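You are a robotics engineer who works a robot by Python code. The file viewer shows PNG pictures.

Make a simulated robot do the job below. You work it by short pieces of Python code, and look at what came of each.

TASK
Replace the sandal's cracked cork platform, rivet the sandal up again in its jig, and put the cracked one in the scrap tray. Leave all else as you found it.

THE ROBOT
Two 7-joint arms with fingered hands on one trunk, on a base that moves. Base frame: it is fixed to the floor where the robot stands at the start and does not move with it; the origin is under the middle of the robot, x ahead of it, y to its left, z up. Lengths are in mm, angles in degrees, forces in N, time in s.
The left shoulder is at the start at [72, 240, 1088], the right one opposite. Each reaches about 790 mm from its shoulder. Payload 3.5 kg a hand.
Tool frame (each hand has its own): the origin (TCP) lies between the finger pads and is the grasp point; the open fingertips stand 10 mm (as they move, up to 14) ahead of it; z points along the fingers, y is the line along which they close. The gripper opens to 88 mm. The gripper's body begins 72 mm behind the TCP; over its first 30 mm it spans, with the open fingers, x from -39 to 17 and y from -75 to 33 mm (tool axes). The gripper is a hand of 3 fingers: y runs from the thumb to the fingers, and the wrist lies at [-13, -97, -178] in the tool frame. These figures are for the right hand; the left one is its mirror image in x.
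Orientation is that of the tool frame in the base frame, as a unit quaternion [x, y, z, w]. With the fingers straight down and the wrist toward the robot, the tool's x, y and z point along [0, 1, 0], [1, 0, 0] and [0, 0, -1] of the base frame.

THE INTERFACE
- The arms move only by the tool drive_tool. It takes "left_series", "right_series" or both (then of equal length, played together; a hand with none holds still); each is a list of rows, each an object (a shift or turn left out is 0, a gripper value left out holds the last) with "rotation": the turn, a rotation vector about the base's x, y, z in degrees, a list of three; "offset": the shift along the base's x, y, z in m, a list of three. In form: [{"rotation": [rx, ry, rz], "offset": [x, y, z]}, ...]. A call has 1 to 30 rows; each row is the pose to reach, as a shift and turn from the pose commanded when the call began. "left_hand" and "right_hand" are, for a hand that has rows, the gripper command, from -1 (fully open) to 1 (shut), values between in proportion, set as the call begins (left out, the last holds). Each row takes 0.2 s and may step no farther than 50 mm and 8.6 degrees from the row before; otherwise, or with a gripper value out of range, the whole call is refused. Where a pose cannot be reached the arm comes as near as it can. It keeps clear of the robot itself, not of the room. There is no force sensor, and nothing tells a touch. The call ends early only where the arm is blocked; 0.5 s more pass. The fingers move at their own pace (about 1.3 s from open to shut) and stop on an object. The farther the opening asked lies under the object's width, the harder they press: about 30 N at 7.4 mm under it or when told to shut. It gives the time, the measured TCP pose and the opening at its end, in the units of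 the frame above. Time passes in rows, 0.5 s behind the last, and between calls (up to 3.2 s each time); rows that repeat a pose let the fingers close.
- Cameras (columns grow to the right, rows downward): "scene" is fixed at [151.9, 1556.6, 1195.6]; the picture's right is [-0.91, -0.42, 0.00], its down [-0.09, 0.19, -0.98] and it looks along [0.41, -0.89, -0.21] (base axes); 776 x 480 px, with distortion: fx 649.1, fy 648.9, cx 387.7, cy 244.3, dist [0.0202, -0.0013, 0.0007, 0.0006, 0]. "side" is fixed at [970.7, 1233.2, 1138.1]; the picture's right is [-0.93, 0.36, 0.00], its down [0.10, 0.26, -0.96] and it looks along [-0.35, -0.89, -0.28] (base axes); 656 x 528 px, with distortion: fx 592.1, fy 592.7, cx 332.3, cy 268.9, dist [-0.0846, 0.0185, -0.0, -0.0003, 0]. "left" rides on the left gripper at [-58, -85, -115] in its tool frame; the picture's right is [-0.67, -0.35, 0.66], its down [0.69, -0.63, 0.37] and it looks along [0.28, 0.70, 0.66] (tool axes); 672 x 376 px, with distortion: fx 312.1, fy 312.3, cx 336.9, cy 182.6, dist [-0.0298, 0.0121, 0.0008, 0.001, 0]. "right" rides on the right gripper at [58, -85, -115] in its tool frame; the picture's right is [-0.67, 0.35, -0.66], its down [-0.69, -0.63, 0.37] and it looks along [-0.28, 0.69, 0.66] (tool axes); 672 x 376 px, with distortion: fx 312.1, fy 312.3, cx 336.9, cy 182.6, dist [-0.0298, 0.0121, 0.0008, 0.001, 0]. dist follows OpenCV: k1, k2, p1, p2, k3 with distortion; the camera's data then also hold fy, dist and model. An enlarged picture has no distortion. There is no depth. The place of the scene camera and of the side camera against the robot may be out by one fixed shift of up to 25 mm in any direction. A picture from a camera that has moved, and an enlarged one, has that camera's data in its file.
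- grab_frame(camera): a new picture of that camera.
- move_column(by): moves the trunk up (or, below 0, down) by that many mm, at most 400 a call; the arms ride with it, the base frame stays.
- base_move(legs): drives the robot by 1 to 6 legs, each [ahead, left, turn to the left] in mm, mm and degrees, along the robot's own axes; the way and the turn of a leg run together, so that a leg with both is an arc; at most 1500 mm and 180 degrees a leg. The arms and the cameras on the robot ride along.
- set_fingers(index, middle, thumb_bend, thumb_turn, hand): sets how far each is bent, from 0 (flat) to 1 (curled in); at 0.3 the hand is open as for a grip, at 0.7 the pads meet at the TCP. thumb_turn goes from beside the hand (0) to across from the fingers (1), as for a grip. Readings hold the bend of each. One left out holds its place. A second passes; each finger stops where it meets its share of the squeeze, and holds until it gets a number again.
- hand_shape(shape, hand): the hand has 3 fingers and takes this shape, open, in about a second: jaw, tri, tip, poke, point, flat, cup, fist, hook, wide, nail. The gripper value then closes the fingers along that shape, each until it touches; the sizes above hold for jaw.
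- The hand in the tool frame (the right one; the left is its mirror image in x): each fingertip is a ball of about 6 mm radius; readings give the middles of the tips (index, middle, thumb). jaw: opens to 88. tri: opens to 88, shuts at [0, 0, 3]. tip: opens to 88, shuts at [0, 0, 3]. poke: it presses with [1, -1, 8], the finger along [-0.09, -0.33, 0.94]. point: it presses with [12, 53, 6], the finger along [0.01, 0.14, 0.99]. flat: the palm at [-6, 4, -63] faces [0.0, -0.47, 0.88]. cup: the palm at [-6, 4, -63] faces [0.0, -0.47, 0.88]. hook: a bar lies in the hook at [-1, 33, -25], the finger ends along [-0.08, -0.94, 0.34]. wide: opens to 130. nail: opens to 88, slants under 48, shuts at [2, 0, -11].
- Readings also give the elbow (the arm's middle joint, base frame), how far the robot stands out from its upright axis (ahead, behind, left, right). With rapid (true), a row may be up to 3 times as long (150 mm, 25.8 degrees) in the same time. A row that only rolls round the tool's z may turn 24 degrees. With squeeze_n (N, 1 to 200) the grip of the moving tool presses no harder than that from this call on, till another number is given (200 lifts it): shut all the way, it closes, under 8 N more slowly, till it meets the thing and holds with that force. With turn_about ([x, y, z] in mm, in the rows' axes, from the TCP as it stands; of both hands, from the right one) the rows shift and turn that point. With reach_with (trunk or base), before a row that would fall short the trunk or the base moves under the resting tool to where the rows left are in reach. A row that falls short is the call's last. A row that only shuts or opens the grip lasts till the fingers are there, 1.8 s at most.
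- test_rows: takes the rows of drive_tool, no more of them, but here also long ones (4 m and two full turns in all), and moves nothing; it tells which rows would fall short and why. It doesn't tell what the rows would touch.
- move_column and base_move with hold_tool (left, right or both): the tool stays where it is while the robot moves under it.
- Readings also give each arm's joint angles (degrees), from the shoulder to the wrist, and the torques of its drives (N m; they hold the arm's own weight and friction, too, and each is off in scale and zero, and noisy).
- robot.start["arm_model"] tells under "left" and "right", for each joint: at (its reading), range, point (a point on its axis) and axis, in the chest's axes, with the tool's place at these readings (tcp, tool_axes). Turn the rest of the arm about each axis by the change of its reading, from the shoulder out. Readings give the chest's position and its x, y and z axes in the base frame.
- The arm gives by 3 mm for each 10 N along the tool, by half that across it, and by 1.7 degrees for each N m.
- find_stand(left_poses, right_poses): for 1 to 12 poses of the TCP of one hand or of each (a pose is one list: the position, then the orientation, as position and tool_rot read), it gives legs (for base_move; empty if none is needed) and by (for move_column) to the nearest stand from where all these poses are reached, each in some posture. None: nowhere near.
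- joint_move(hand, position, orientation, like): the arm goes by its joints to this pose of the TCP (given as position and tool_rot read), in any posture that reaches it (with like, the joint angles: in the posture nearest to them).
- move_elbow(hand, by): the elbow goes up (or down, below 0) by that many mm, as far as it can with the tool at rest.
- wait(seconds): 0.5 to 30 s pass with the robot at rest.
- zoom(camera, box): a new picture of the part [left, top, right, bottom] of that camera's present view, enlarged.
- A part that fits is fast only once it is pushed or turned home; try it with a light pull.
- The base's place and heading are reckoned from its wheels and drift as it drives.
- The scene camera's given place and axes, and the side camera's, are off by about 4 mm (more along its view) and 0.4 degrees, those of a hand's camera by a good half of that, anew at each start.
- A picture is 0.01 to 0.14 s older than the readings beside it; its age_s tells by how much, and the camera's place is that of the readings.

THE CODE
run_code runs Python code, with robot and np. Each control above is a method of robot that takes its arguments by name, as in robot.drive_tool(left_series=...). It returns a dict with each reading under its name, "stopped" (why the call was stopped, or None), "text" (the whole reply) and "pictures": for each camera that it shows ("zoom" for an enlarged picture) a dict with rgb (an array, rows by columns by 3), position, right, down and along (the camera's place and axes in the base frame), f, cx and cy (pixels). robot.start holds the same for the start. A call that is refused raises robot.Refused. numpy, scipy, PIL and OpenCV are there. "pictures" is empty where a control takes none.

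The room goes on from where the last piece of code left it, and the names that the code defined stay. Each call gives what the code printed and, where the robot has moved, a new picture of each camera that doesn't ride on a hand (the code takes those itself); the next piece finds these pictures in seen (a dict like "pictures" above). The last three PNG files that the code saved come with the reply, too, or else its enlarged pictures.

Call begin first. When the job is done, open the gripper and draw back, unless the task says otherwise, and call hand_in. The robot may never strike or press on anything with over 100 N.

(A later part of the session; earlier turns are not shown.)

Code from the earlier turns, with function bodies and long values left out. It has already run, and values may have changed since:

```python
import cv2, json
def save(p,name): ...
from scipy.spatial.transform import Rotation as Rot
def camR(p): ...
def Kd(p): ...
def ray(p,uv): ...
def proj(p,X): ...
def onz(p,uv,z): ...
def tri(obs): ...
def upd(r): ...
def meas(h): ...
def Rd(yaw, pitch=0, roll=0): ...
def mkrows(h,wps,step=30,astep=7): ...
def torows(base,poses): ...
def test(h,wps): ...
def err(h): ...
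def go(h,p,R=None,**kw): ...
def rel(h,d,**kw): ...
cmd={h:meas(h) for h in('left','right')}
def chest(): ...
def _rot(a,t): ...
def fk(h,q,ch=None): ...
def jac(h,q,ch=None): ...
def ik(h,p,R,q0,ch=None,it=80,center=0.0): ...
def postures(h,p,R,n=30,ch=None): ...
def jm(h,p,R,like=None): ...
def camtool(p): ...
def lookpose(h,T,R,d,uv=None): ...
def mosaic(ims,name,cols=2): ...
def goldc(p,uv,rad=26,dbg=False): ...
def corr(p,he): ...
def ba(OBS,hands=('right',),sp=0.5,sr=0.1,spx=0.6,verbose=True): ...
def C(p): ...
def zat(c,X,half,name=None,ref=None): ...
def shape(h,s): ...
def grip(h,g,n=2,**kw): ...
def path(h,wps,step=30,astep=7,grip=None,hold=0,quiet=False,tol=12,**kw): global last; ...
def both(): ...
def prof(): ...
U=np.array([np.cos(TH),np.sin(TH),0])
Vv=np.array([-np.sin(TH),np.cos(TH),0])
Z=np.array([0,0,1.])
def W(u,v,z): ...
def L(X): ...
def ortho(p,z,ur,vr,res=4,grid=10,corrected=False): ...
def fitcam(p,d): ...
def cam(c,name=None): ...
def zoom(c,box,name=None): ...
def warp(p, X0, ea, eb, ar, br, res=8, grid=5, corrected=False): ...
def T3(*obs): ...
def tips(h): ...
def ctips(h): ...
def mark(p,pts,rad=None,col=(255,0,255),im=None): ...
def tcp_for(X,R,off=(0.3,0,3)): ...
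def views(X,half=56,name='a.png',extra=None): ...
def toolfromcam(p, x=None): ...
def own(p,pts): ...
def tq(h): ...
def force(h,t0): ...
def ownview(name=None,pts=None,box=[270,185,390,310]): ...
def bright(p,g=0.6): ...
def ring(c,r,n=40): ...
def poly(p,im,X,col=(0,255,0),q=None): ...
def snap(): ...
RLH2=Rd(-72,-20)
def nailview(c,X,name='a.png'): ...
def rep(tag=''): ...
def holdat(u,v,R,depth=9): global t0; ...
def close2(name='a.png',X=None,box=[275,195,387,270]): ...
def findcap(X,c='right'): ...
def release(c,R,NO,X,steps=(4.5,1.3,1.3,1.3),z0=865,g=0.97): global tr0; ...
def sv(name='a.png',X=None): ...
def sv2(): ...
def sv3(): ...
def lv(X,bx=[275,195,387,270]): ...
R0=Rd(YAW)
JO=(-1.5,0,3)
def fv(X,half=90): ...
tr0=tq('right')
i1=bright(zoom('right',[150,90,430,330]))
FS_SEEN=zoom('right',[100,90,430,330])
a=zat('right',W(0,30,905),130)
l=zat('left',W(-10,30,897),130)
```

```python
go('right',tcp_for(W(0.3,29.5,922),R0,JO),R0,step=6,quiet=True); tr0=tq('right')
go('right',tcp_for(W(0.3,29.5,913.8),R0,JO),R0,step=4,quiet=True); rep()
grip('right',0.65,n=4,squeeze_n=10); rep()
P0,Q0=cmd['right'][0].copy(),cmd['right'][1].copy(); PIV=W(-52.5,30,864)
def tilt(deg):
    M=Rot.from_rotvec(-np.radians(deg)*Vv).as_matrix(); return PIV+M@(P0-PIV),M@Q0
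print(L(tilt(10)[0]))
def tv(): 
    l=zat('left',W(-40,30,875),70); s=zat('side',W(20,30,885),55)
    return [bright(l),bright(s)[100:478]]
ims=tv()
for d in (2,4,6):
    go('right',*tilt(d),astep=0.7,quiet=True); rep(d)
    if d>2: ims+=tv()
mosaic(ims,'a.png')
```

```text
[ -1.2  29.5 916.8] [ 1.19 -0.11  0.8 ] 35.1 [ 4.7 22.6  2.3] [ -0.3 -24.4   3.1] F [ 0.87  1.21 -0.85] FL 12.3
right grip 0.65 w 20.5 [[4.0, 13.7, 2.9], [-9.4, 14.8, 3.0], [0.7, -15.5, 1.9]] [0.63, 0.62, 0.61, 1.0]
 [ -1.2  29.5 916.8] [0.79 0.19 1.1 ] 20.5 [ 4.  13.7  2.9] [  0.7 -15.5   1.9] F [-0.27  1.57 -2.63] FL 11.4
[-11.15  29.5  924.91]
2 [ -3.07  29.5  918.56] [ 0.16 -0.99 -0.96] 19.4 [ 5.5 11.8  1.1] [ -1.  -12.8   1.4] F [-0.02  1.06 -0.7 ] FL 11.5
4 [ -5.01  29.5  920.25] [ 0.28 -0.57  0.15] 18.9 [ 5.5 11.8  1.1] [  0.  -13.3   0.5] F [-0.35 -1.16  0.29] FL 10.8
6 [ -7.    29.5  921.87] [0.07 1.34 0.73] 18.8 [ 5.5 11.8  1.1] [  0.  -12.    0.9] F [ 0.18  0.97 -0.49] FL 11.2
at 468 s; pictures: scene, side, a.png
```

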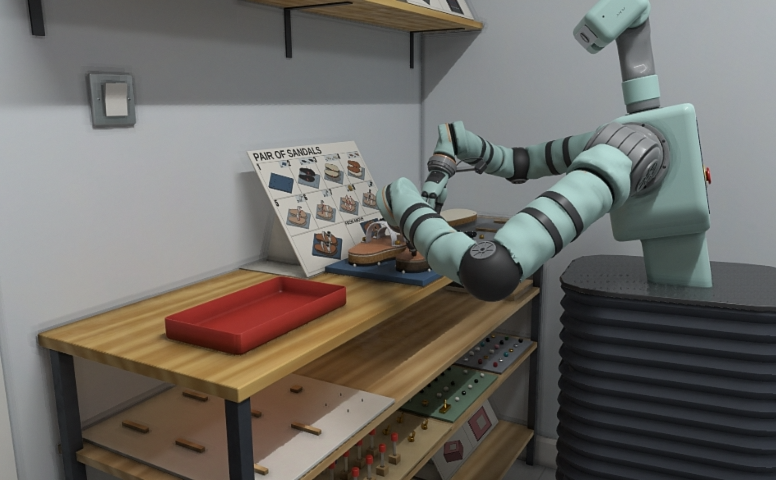

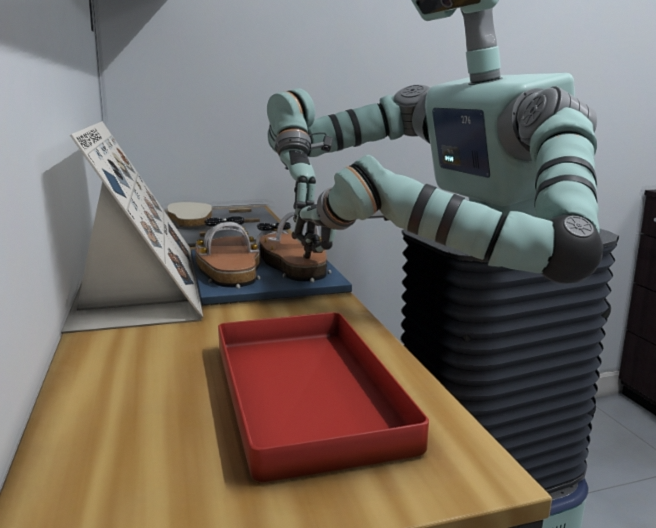

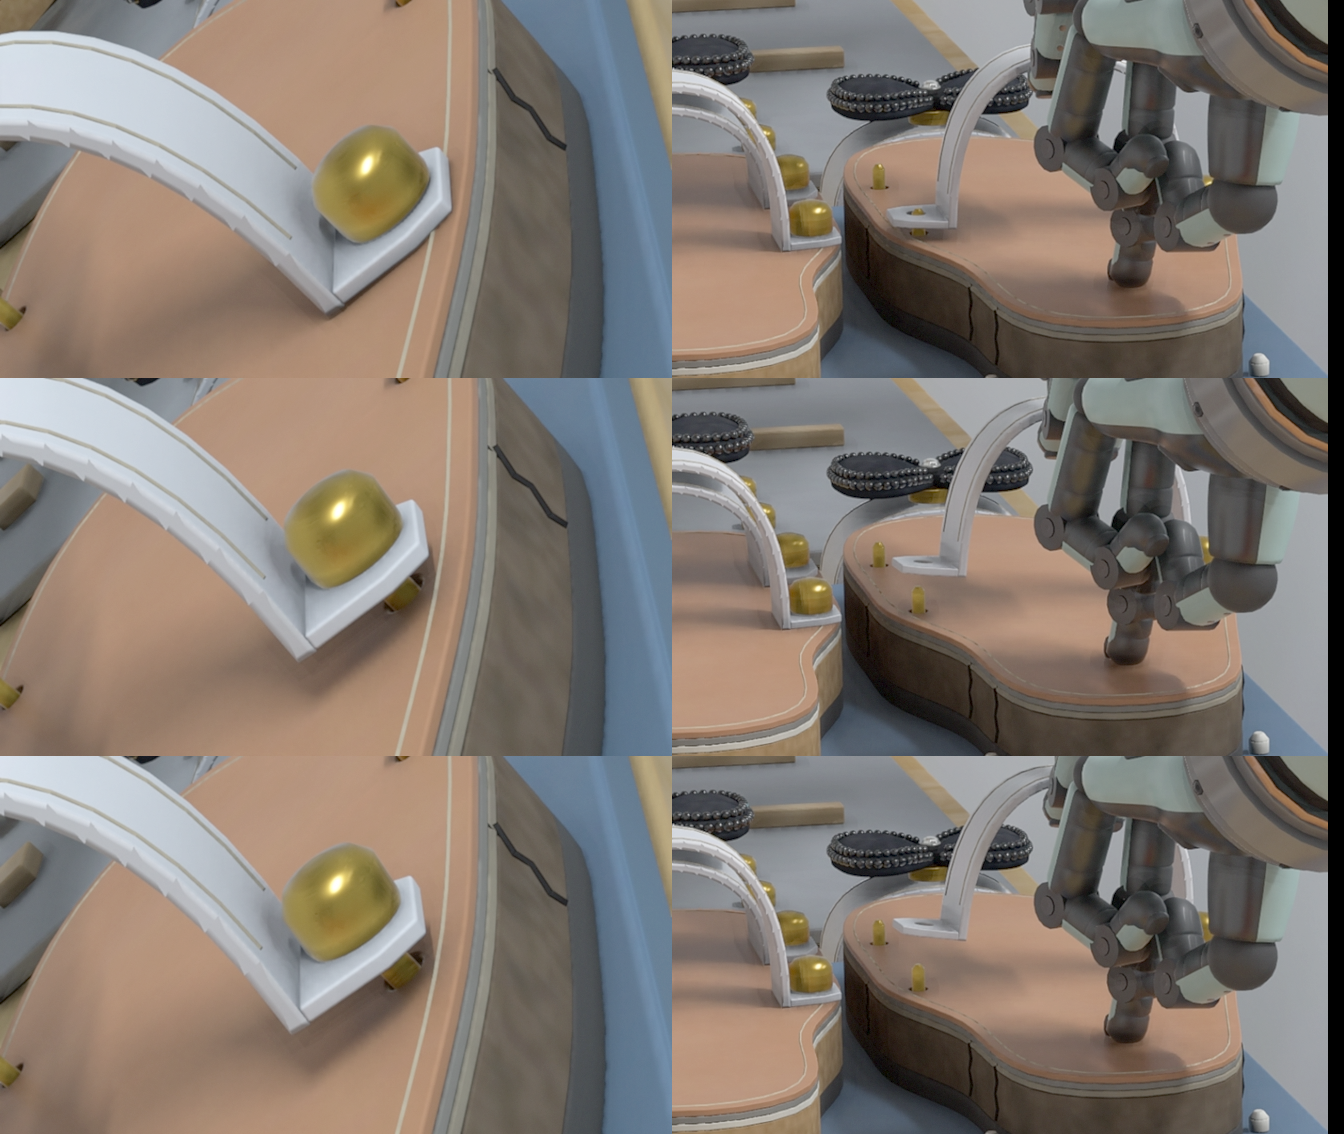

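```python
ims=[]
p,R=tilt(6); go('right',p+[0,0,-2.5],R,step=0.8,quiet=True); rep(); ims+=tv()
p,R=tilt(3.5); go('right',p+[0,0,-3],R,astep=0.5,quiet=True); rep(); ims+=tv()
mosaic(ims,'a.png')
```

```text
[ -7.    29.5  919.37] [-0.93  0.04  0.83] 18.3 [ 5.5 11.8  1.1] [  0.  -12.    0.9] F [ 0.07 -0.17  0.33] FL 11.4
 [ -4.52  29.5  916.83] [-1.3   0.98  0.57] 18.5 [ 5.5 11.8  1.1] [  0.  -12.    0.9] F [ 0.9   1.81 -0.68] FL 11.8
at 471 s; pictures: scene, side, a.png
```

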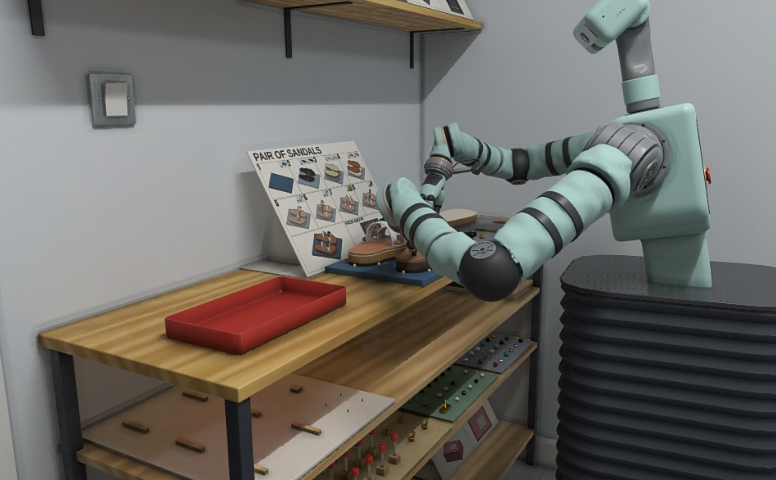

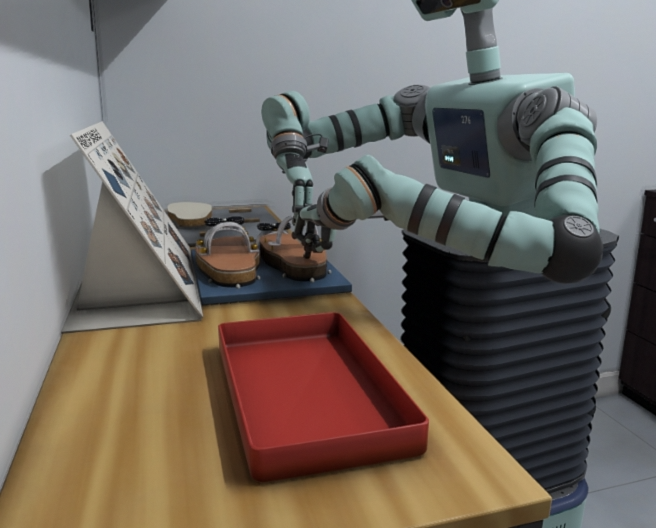

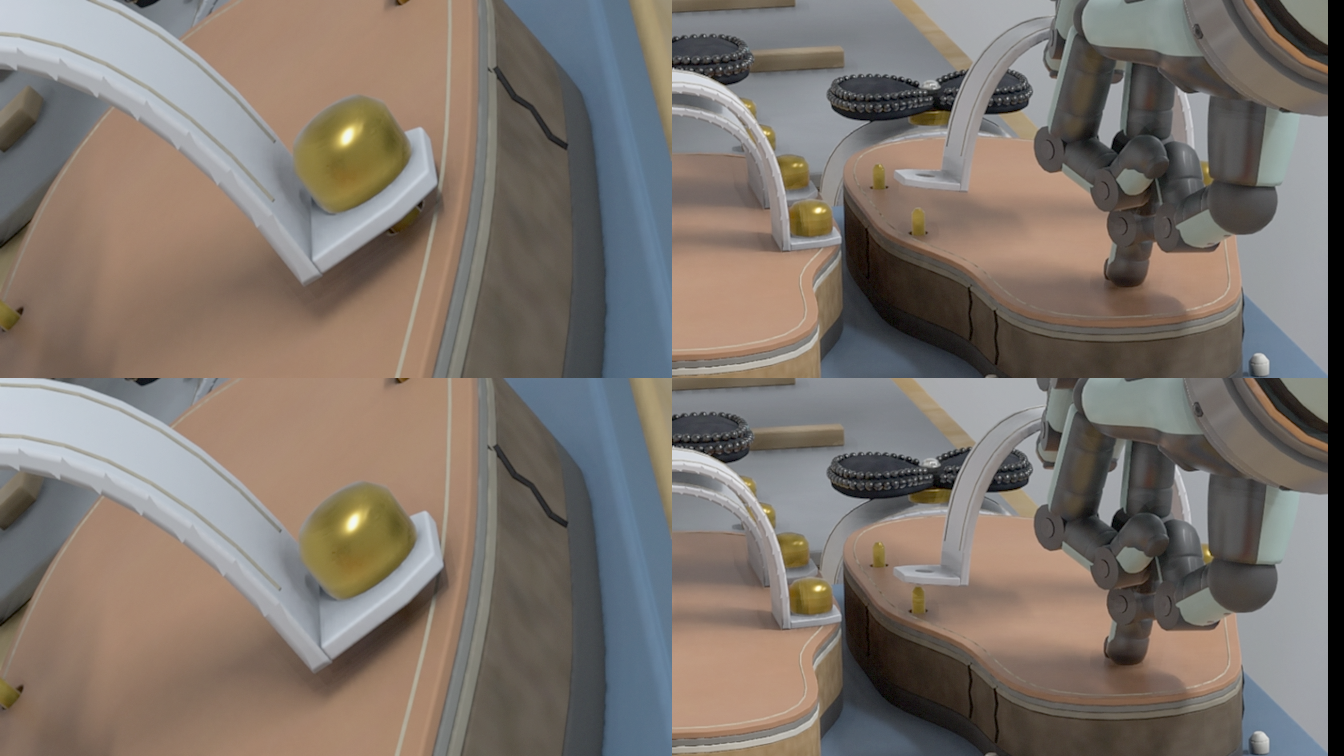

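```python
ims=[]
def tv2():
    s=zat('side',W(40,30,875),55); a=zoom('right',[130,130,400,376])
    return [cv2.resize(bright(s)[200:340,230:400],None,fx=2.7,fy=2.7,interpolation=cv2.INTER_CUBIC),bright(a)]
for d,dz in ((2.3,-3.2),(1.0,-3.5),(0,-3.8)):
    p,R=tilt(d); go('right',p+[0,0,dz]+0.6*U,R,astep=0.4,quiet=True); rep(); ims+=tv2()
    if force('right',tr0)[2]>2.5: break
mosaic(ims,'a.png')
```

```text
[ -2.76  29.5  915.62] [0.65 0.74 0.68] 17.6 [ 4.5 11.5  2.1] [  1.8 -11.7   1.1] F [-0.54 -0.6  -0.57] FL 11.5
 [ -1.53  29.5  914.19] [0.72 0.46 2.01] 14.6 [ 5.1 11.8  2.6] [  0.2 -14.1   2.7] F [0.24 1.   0.36] FL 10.6
 [ -0.6  29.5 913. ] [-0.    1.64  1.1 ] 15.2 [ 4.6 13.   3.5] [  0.2 -14.1   2.7] F [ 1.25  2.41 -0.58] FL 11.4
at 475 s; pictures: scene, side, a.png
```

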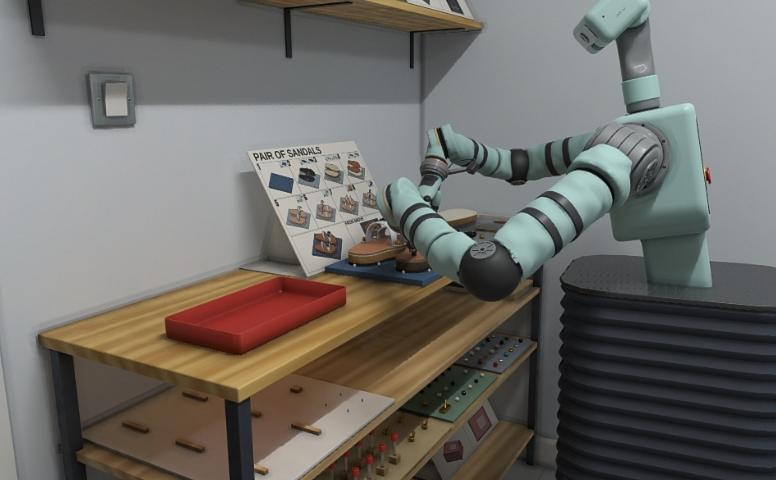

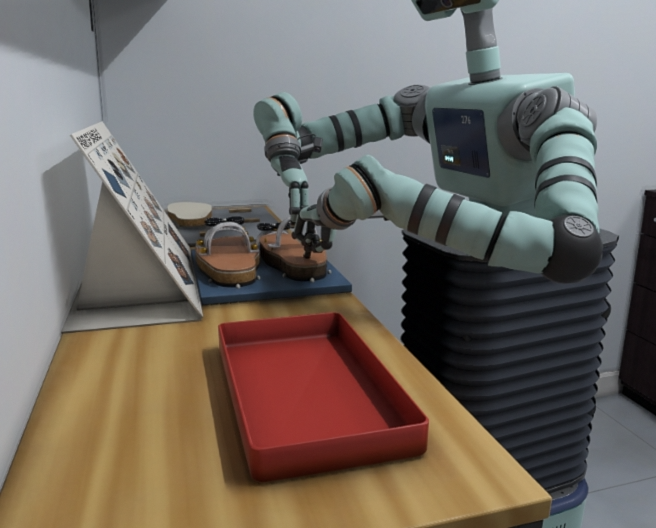

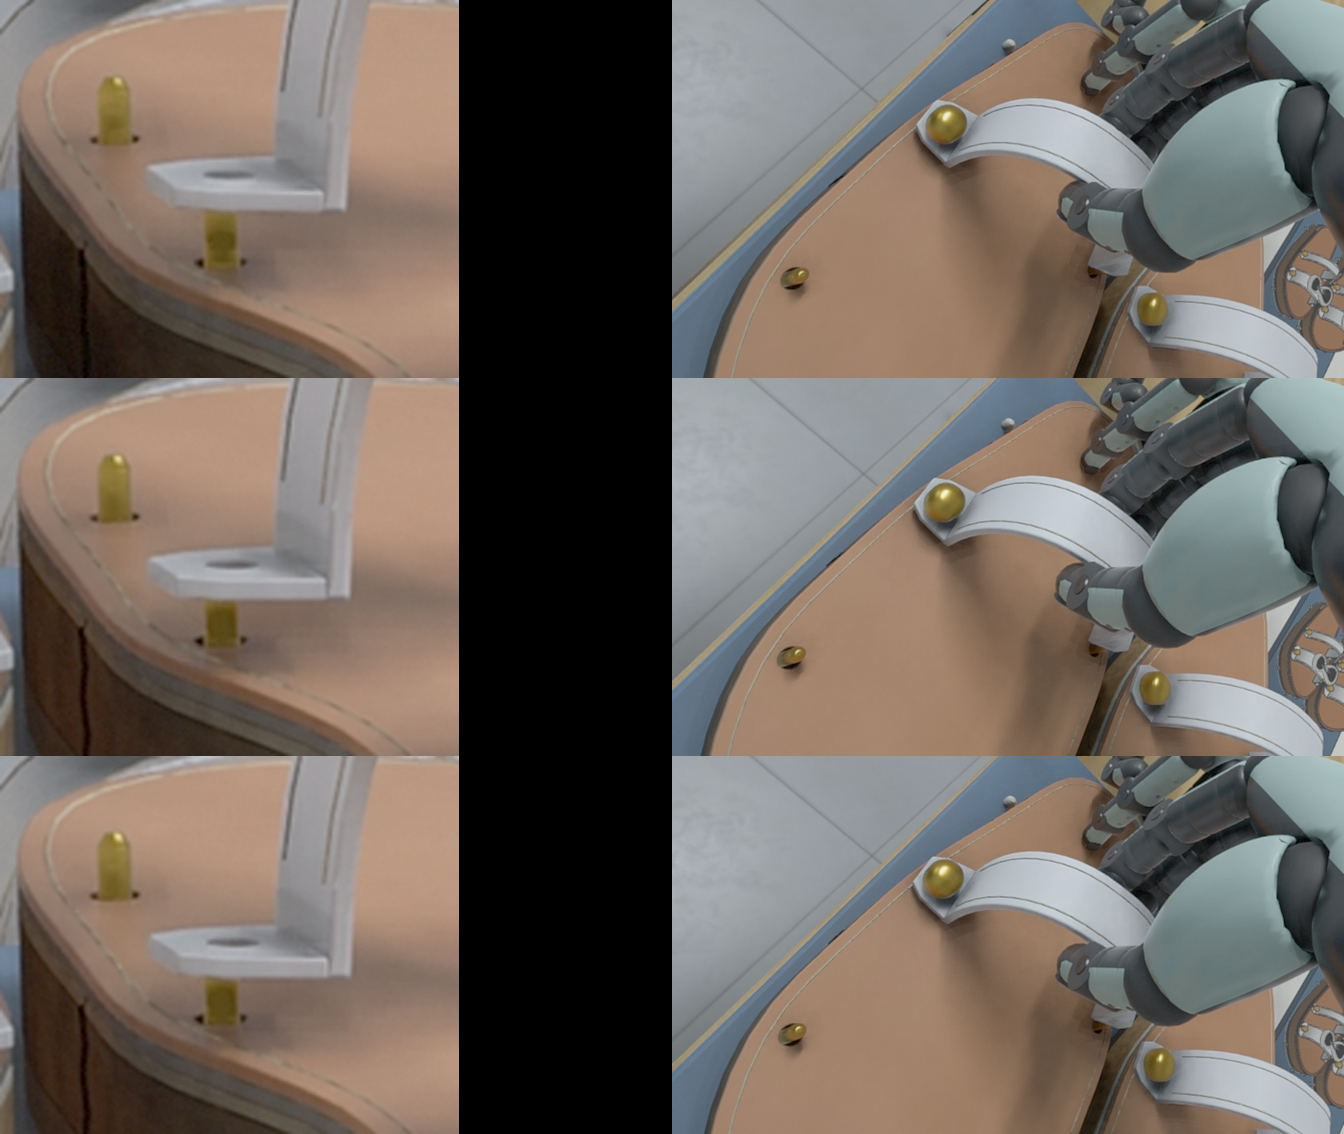

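```python
ims=[]
for i in range(2):
    rel('right',-1.2*Vv,step=0.4,quiet=True); rep(); ims+=tv2()
mosaic(ims,'a.png')
```

```text
[ -0.6  28.3 913. ] [0.61 0.14 1.3 ] 15.3 [ 4.6 13.   3.5] [  0.2 -14.1   2.7] F [ 0.58  1.44 -0.57] FL 12.0
 [ -0.6  27.1 913. ] [-0.08  0.03  2.  ] 15.3 [ 4.6 13.   3.5] [  0.2 -14.1   2.7] F [ 0.62  0.08 -0.01] FL 11.6
at 477 s; pictures: scene, side, a.png
```

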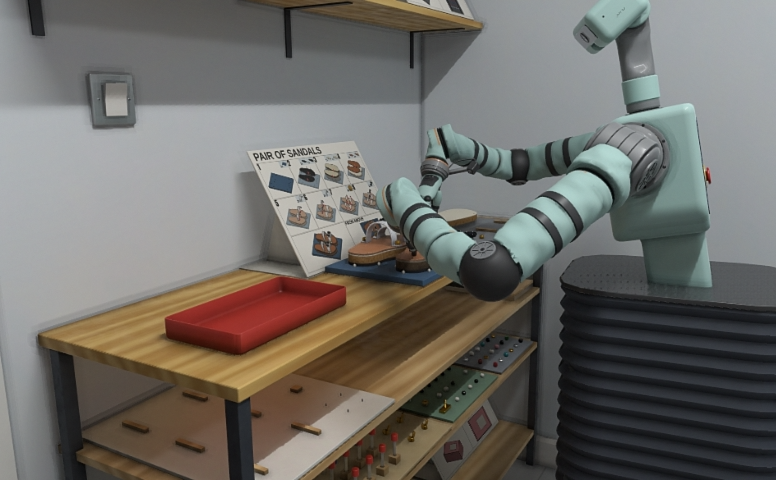

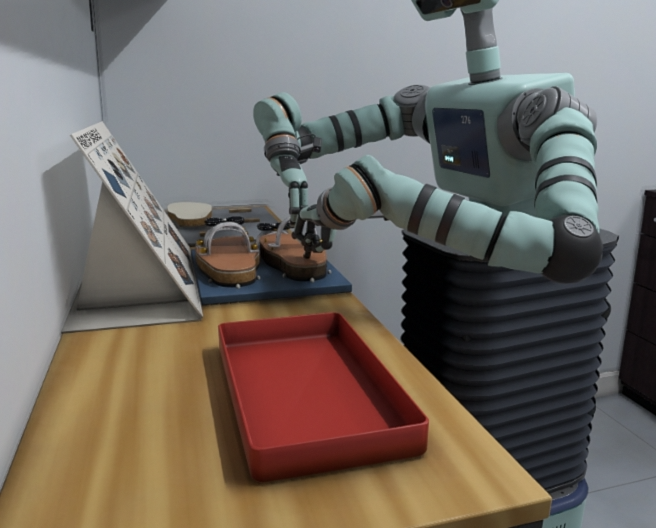

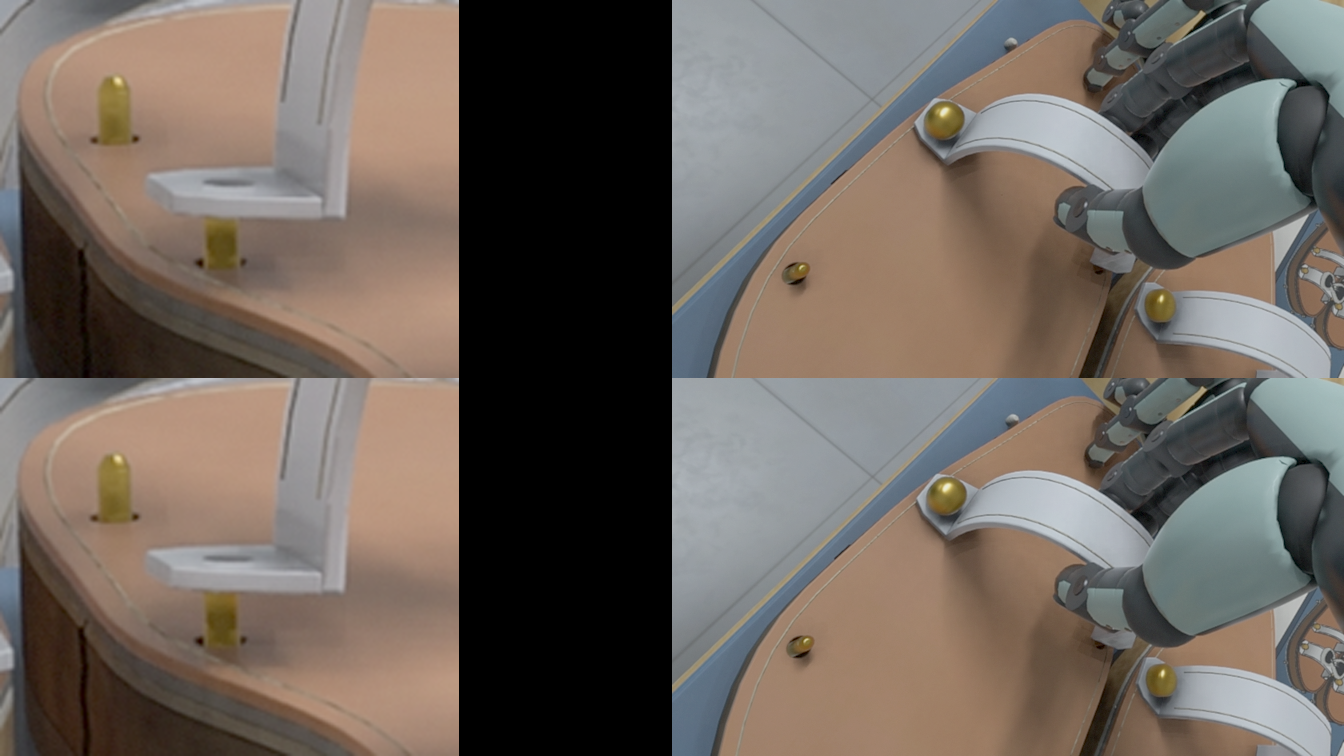

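```python
a=zat('right',W(42,25,872),56); l=zat('left',W(30,35,872),56); l2=zat('left',W(-44,30,872),56); s=zat('side',W(40,30,875),55)
out=[]
for p in (a,l,s):
    im=bright(p)
    # strap foot corners if the far tab sat right over its post, 7.8 mm up
    im=mark(p,[W(37.3-1,19-.5,864+7.2),W(37.3-1,41-.5,864+7.2),W(44.3,29.7,864),W(44.3,29.7,871.8)],im=im); out.append(im)
mosaic(out+[bright(l2)],'a.png')
```

```text
at 477 s; pictures: a.png
```

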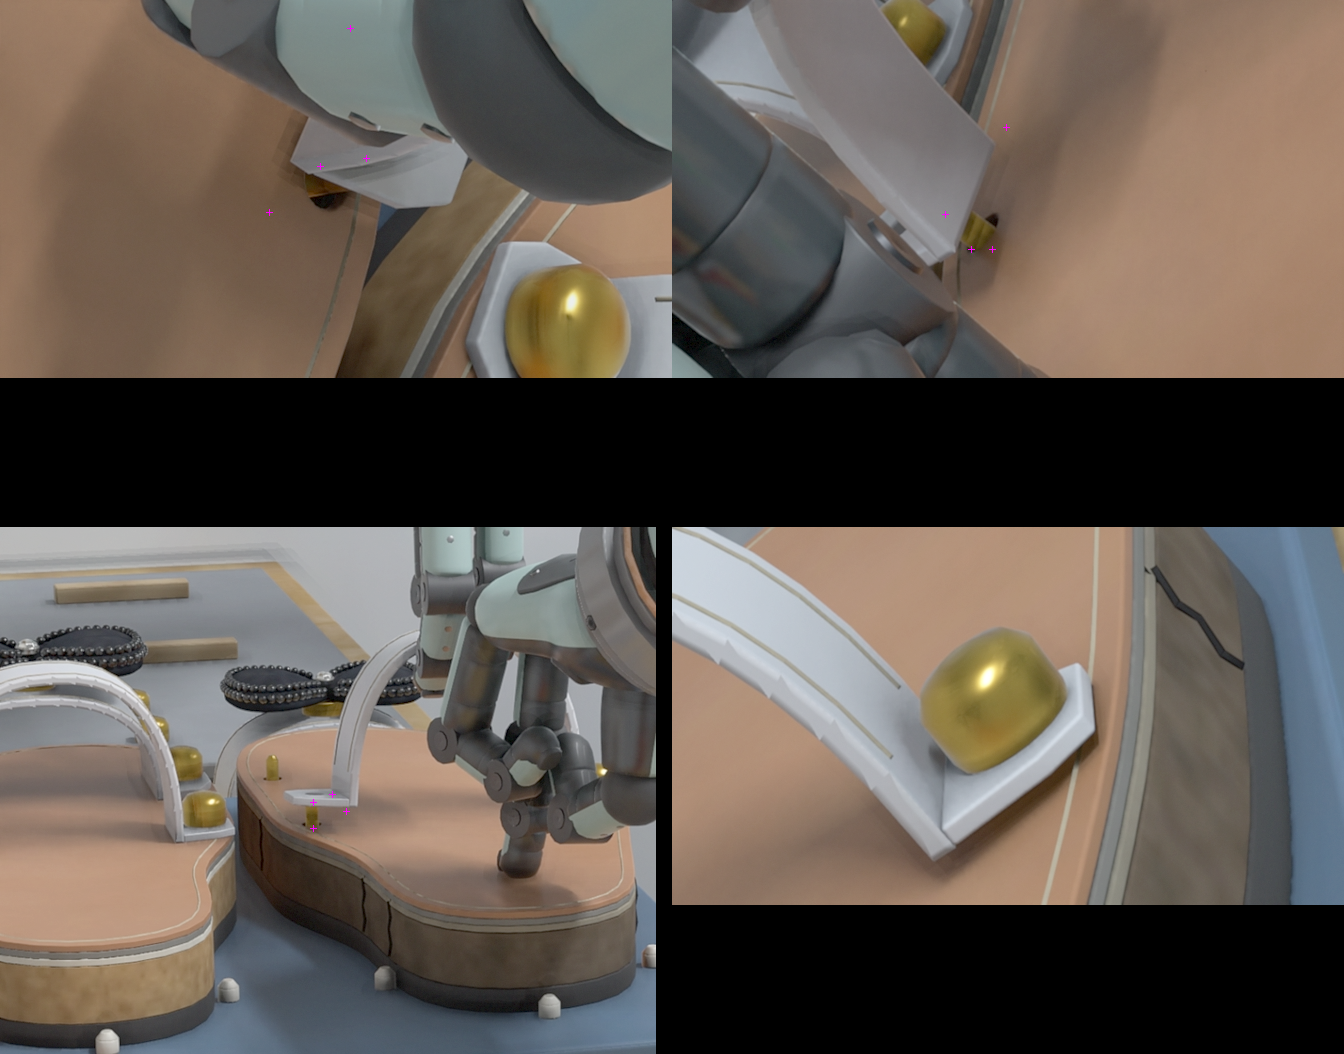

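```python
def spin(h,piv,deg,**kw):
    M=Rot.from_rotvec(np.radians(deg)*Z).as_matrix(); p,R=cmd[h]; return go(h,piv+M@(p-piv),M@R,**kw)
ims=[]
def tv3():
    s=zat('side',W(40,30,875),55); a=zat('right',W(42,25,872),56)
    return [cv2.resize(bright(s)[200:340,230:400],None,fx=2.7,fy=2.7,interpolation=cv2.INTER_CUBIC),bright(a)]
for i in range(2):
    spin('right',W(-44,27,870),-2,astep=0.5,quiet=True); rep(); ims+=tv3()
mosaic(ims,'a.png')
```

```text
[ -0.62  25.59 913.  ] [0.09 1.74 0.1 ] 15.3 [ 4.6 13.   3.5] [  0.2 -14.1   2.7] F [ 0.25 -0.12 -0.34] FL 11.4
 [ -0.7   24.07 913.  ] [ 1.7   0.54 -0.2 ] 15.9 [ 4.6 13.   3.5] [  0.2 -14.1   2.7] F [ 0.31  1.2  -0.46] FL 11.6
at 479 s; pictures: scene, side, a.png
```

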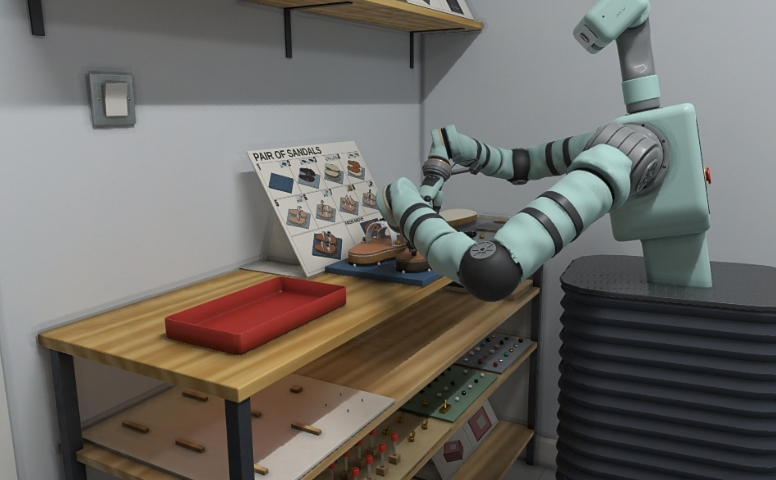

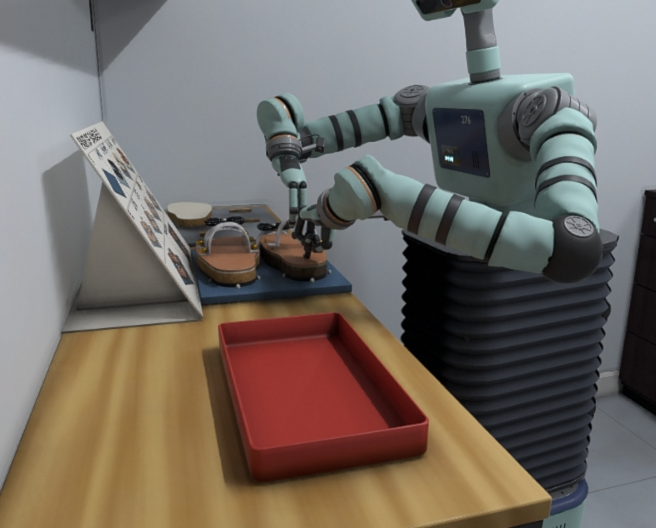

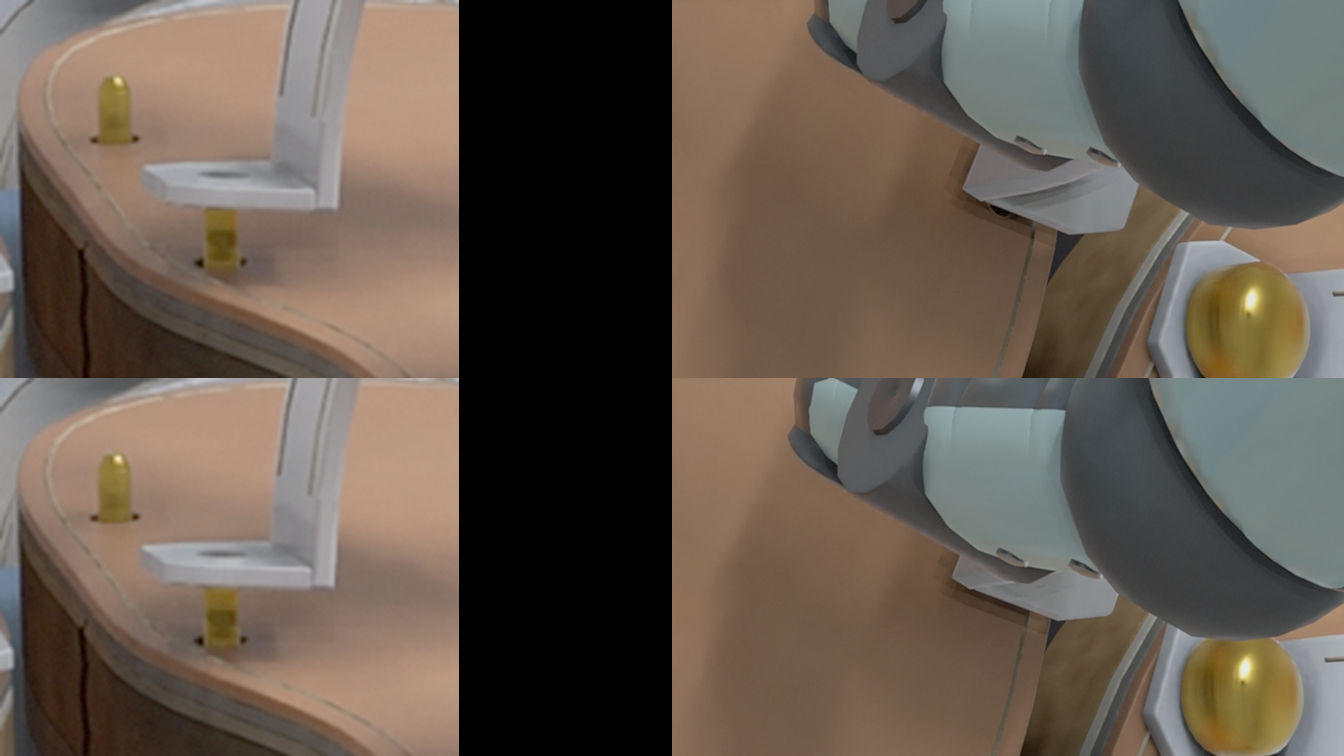

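```python
print(L(cmd['right'][0]), L(cmd['left'][0]))
```

```text
[ -0.7   24.07 913.  ] [ -1.57 103.74 865.32]
at 479 s; pictures: none, as the robot has not moved
```

```python
r=cam('right'); l=cam('left'); s=zat('side',W(0,30,885),70); l2=zat('left',W(0,30,880),110)
mosaic([bright(r),bright(l),bright(s),bright(l2)],'a.png')
rep()
```

```text
[ -0.7   24.07 913.  ] [ 1.7   0.54 -0.2 ] 15.9 [ 4.6 13.   3.5] [  0.2 -14.1   2.7] F [ 0.31  1.2  -0.46] FL 11.6
at 479 s; pictures: a.png
```

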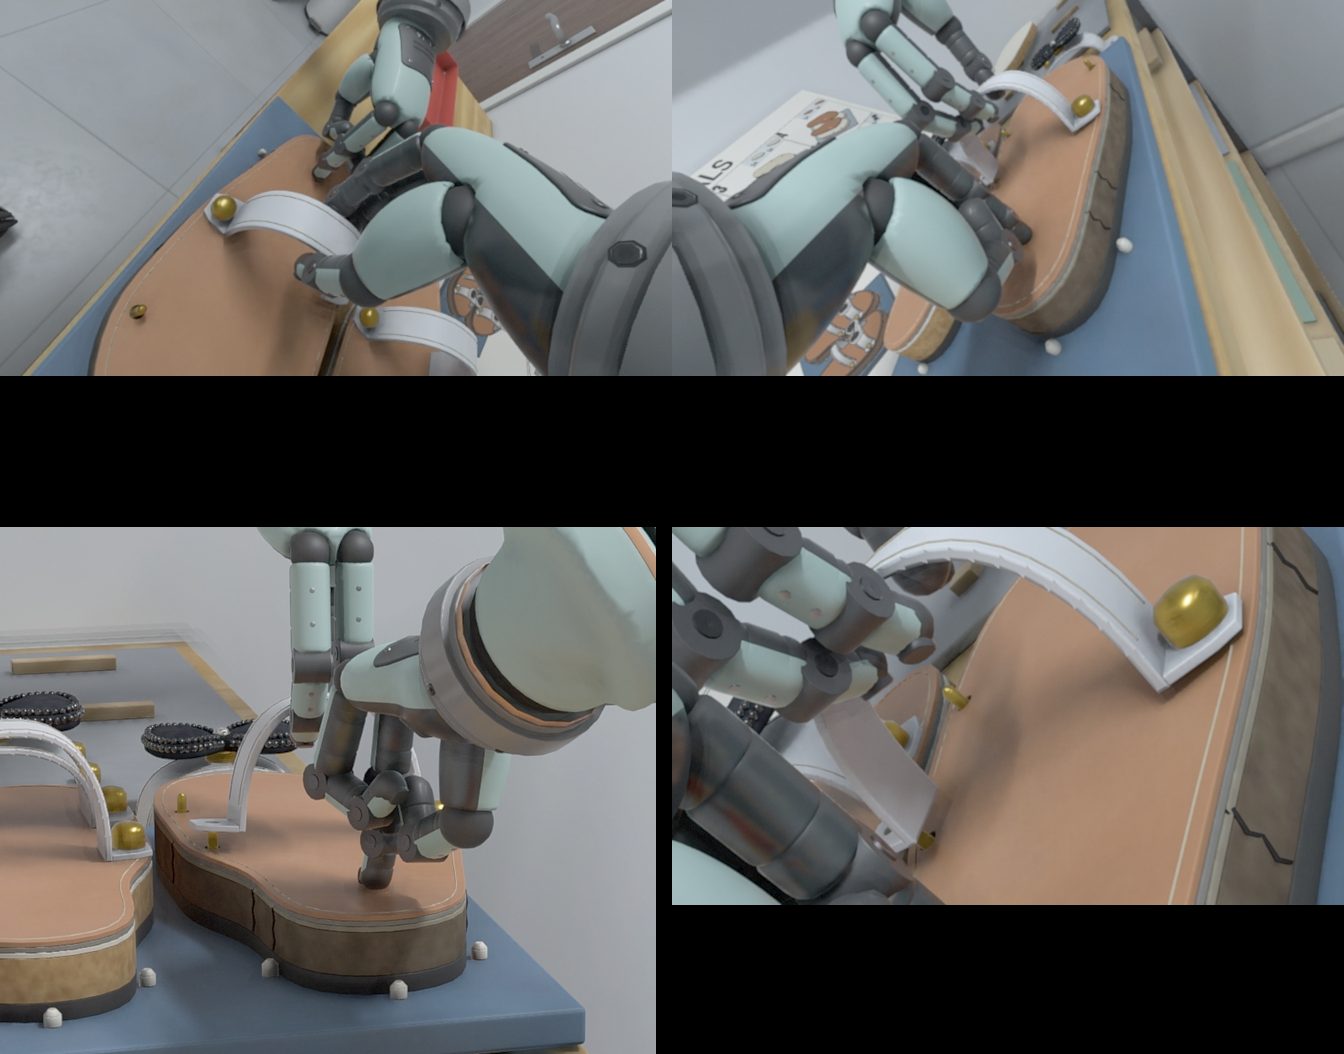

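```python
rel('right',[0,0,-3],step=1.5); rep()
s=zat('side',W(20,30,885),55); l2=zat('left',W(0,30,880),110)
mosaic([bright(s),bright(l2)],'a.png')
```

```text
right at [663.6 254.  910.9] err [1.1  1.24 0.9 ] [-0.23  0.02 -0.  ] w 16.5
 [ -0.7   24.07 910.  ] [1.1  1.24 0.9 ] 16.5 [ 4.5 14.2  2.5] [  0.1 -14.9   1.7] F [0.54 1.01 0.  ] FL 11.5
at 480 s; pictures: scene, side, a.png
```

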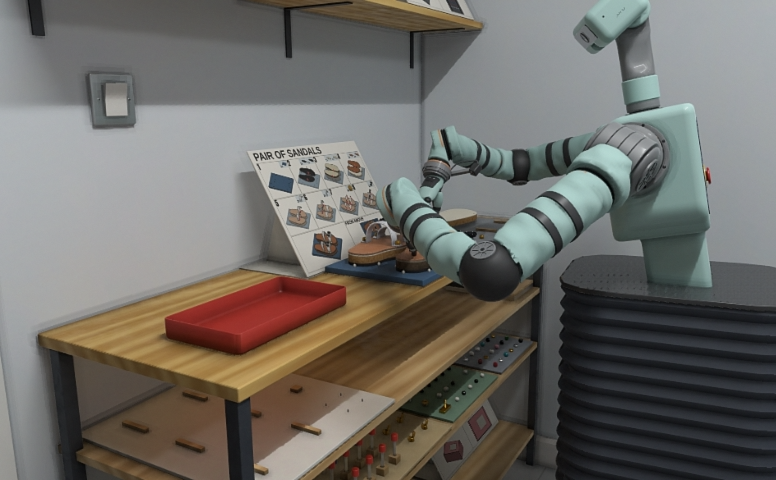

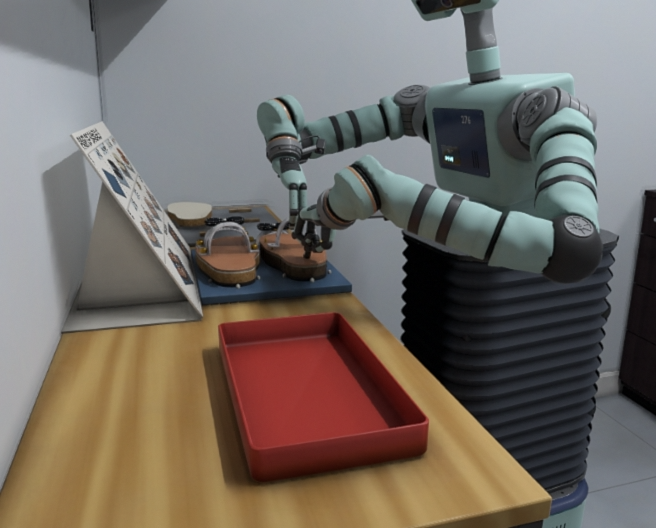

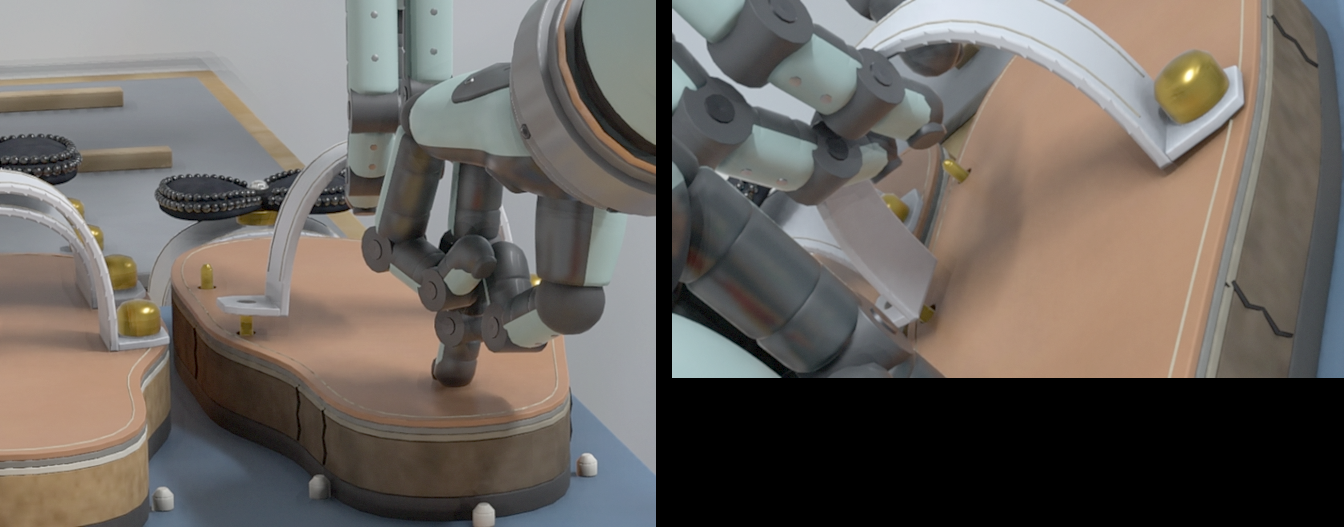

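```python
grip('right',0.45,n=4,squeeze_n=5); rep()
s=zat('side',W(20,30,885),55); l2=zat('left',W(0,30,880),110)
mosaic([bright(s),bright(l2)],'a.png')
```

```text
right grip 0.45 w 24.2 [[5.1, 17.1, 3.2], [-9.9, 18.0, 3.2], [0.1, -19.0, 2.6]] [0.59, 0.59, 0.59, 1.0]
 [ -0.7   24.07 910.  ] [1.1  1.24 0.9 ] 24.2 [ 5.1 17.1  3.2] [  0.1 -19.    2.6] F [ 0.47  0.93 -0.19] FL 11.2
at 482 s; pictures: scene, side, a.png
```

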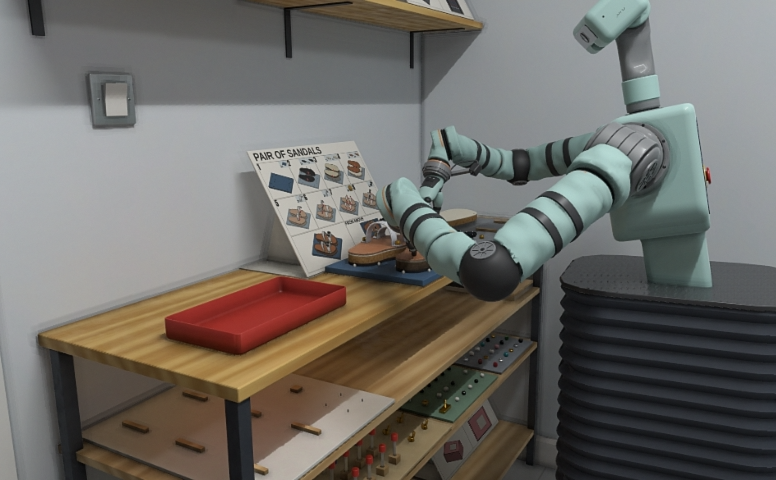

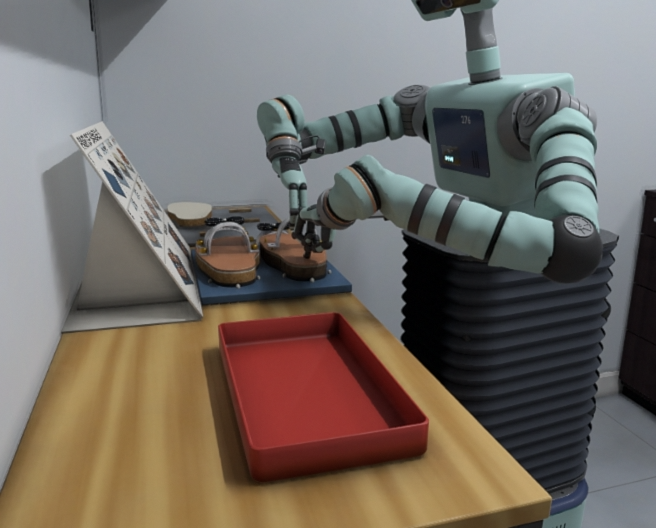

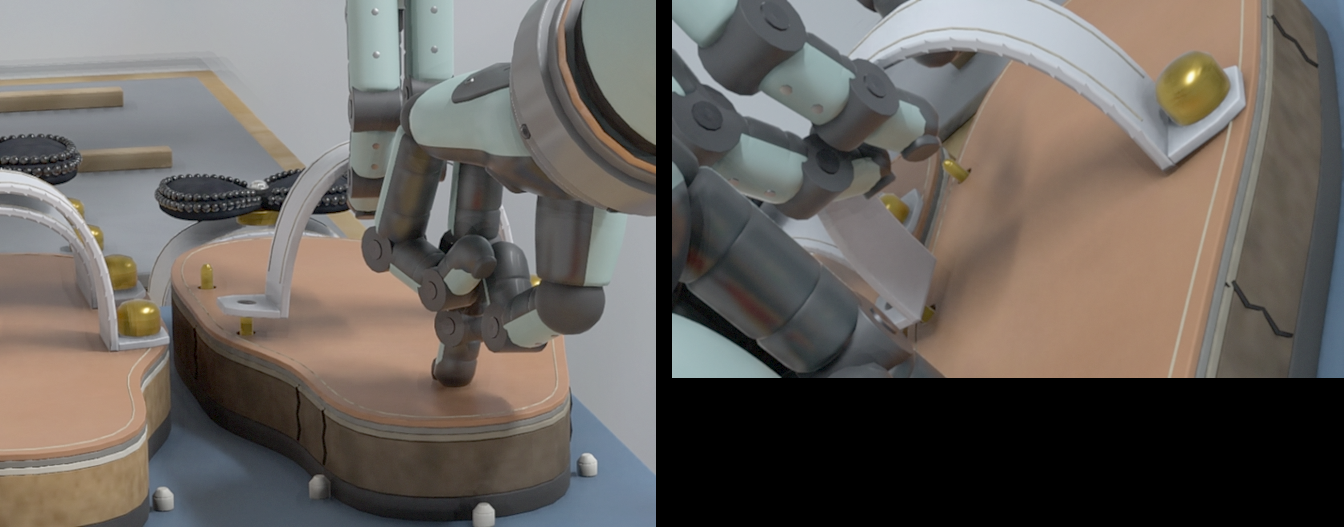

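```python
grip('right',0.1,n=4); rel('right',[0,0,30],step=6)
go('right',W(0,24,950),R0,step=10)
r=cam('right'); a=zat('right',W(0,28,870),110); s=zat('side',W(20,30,885),55); l2=zat('left',W(0,30,880),110)
mosaic([bright(r),bright(a),bright(s)[100:478],bright(l2)],'a.png')
```

```text
right grip 0.1 w 39.1 [[4.6, 25.9, 2.2], [-10.1, 25.1, 3.2], [0.0, -25.5, 2.3]] [0.52, 0.53, 0.53, 1.0]
right at [663.1 253.4 938.4] err [ 0.6   0.64 -1.6 ] [-0.23  0.02 -0.  ] w 39.1
right at [663.1 253.1 949.4] err [-0.08  0.48 -0.6 ] [-0.34  0.02 -0.22] w 39.1
at 487 s; pictures: scene, side, a.png
```

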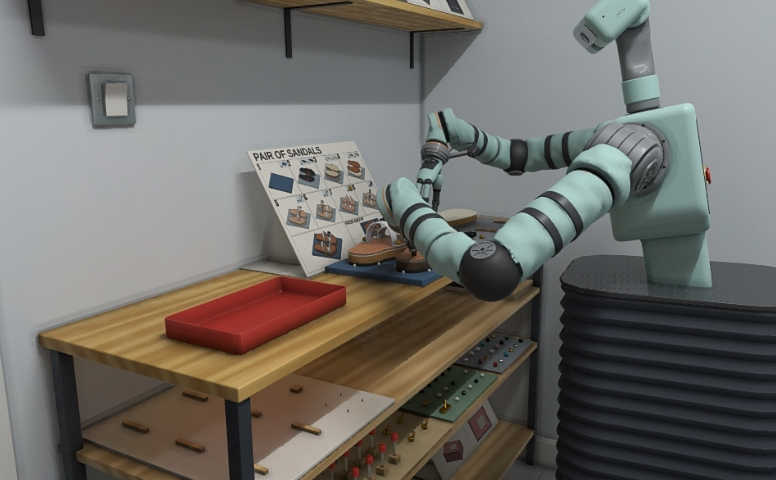

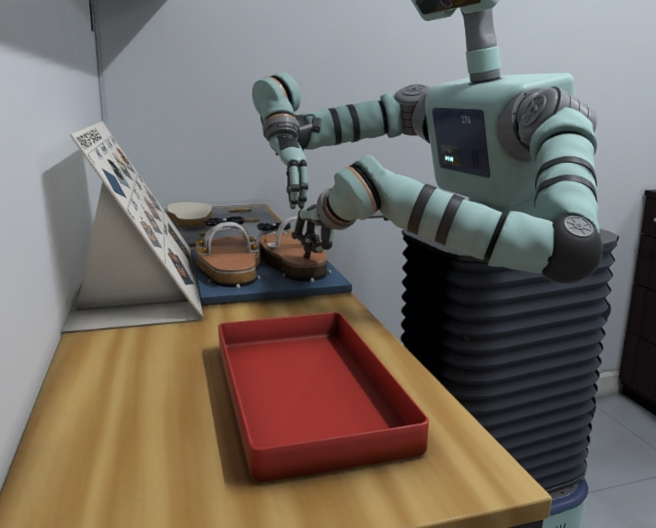

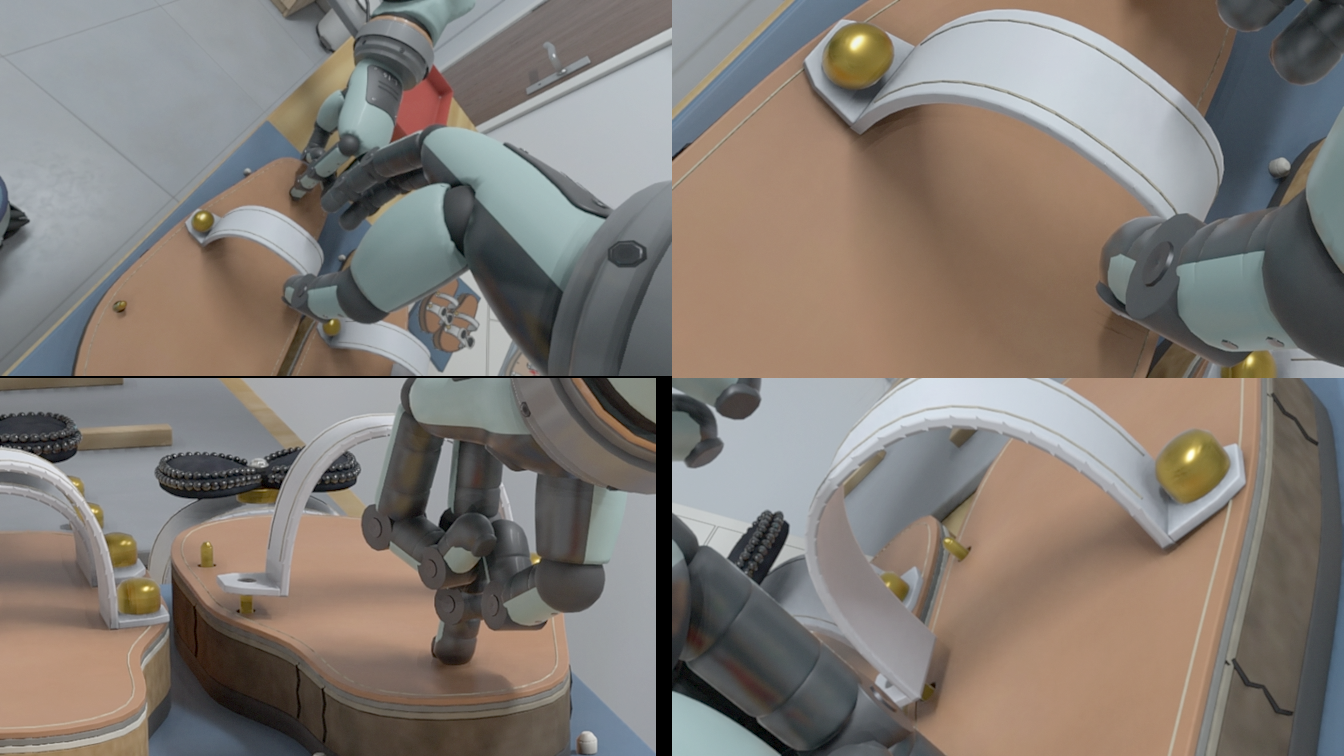

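```python
go('right',W(55,24,955),R0,step=12)
r=cam('right'); a=zat('right',W(44,28,870),56); b=zat('right',W(-44,28,870),56)
pts=[W(44,30,871.8),W(44,30,864),W(-44,30,871.8),W(-46,-30,864),W(46,-30,864)]
mosaic([bright(r),mark(a,pts,im=bright(a)),mark(b,pts,im=bright(b)),ortho(r,864,(-65,65),(-60,90),res=2.8)],'a.png')
```

```text
right at [717.4 248.9 954.9] err [-0.54  1.45 -0.1 ] [-0.34  0.13 -0.1 ] w 39.1
at 488 s; pictures: scene, side, a.png
```

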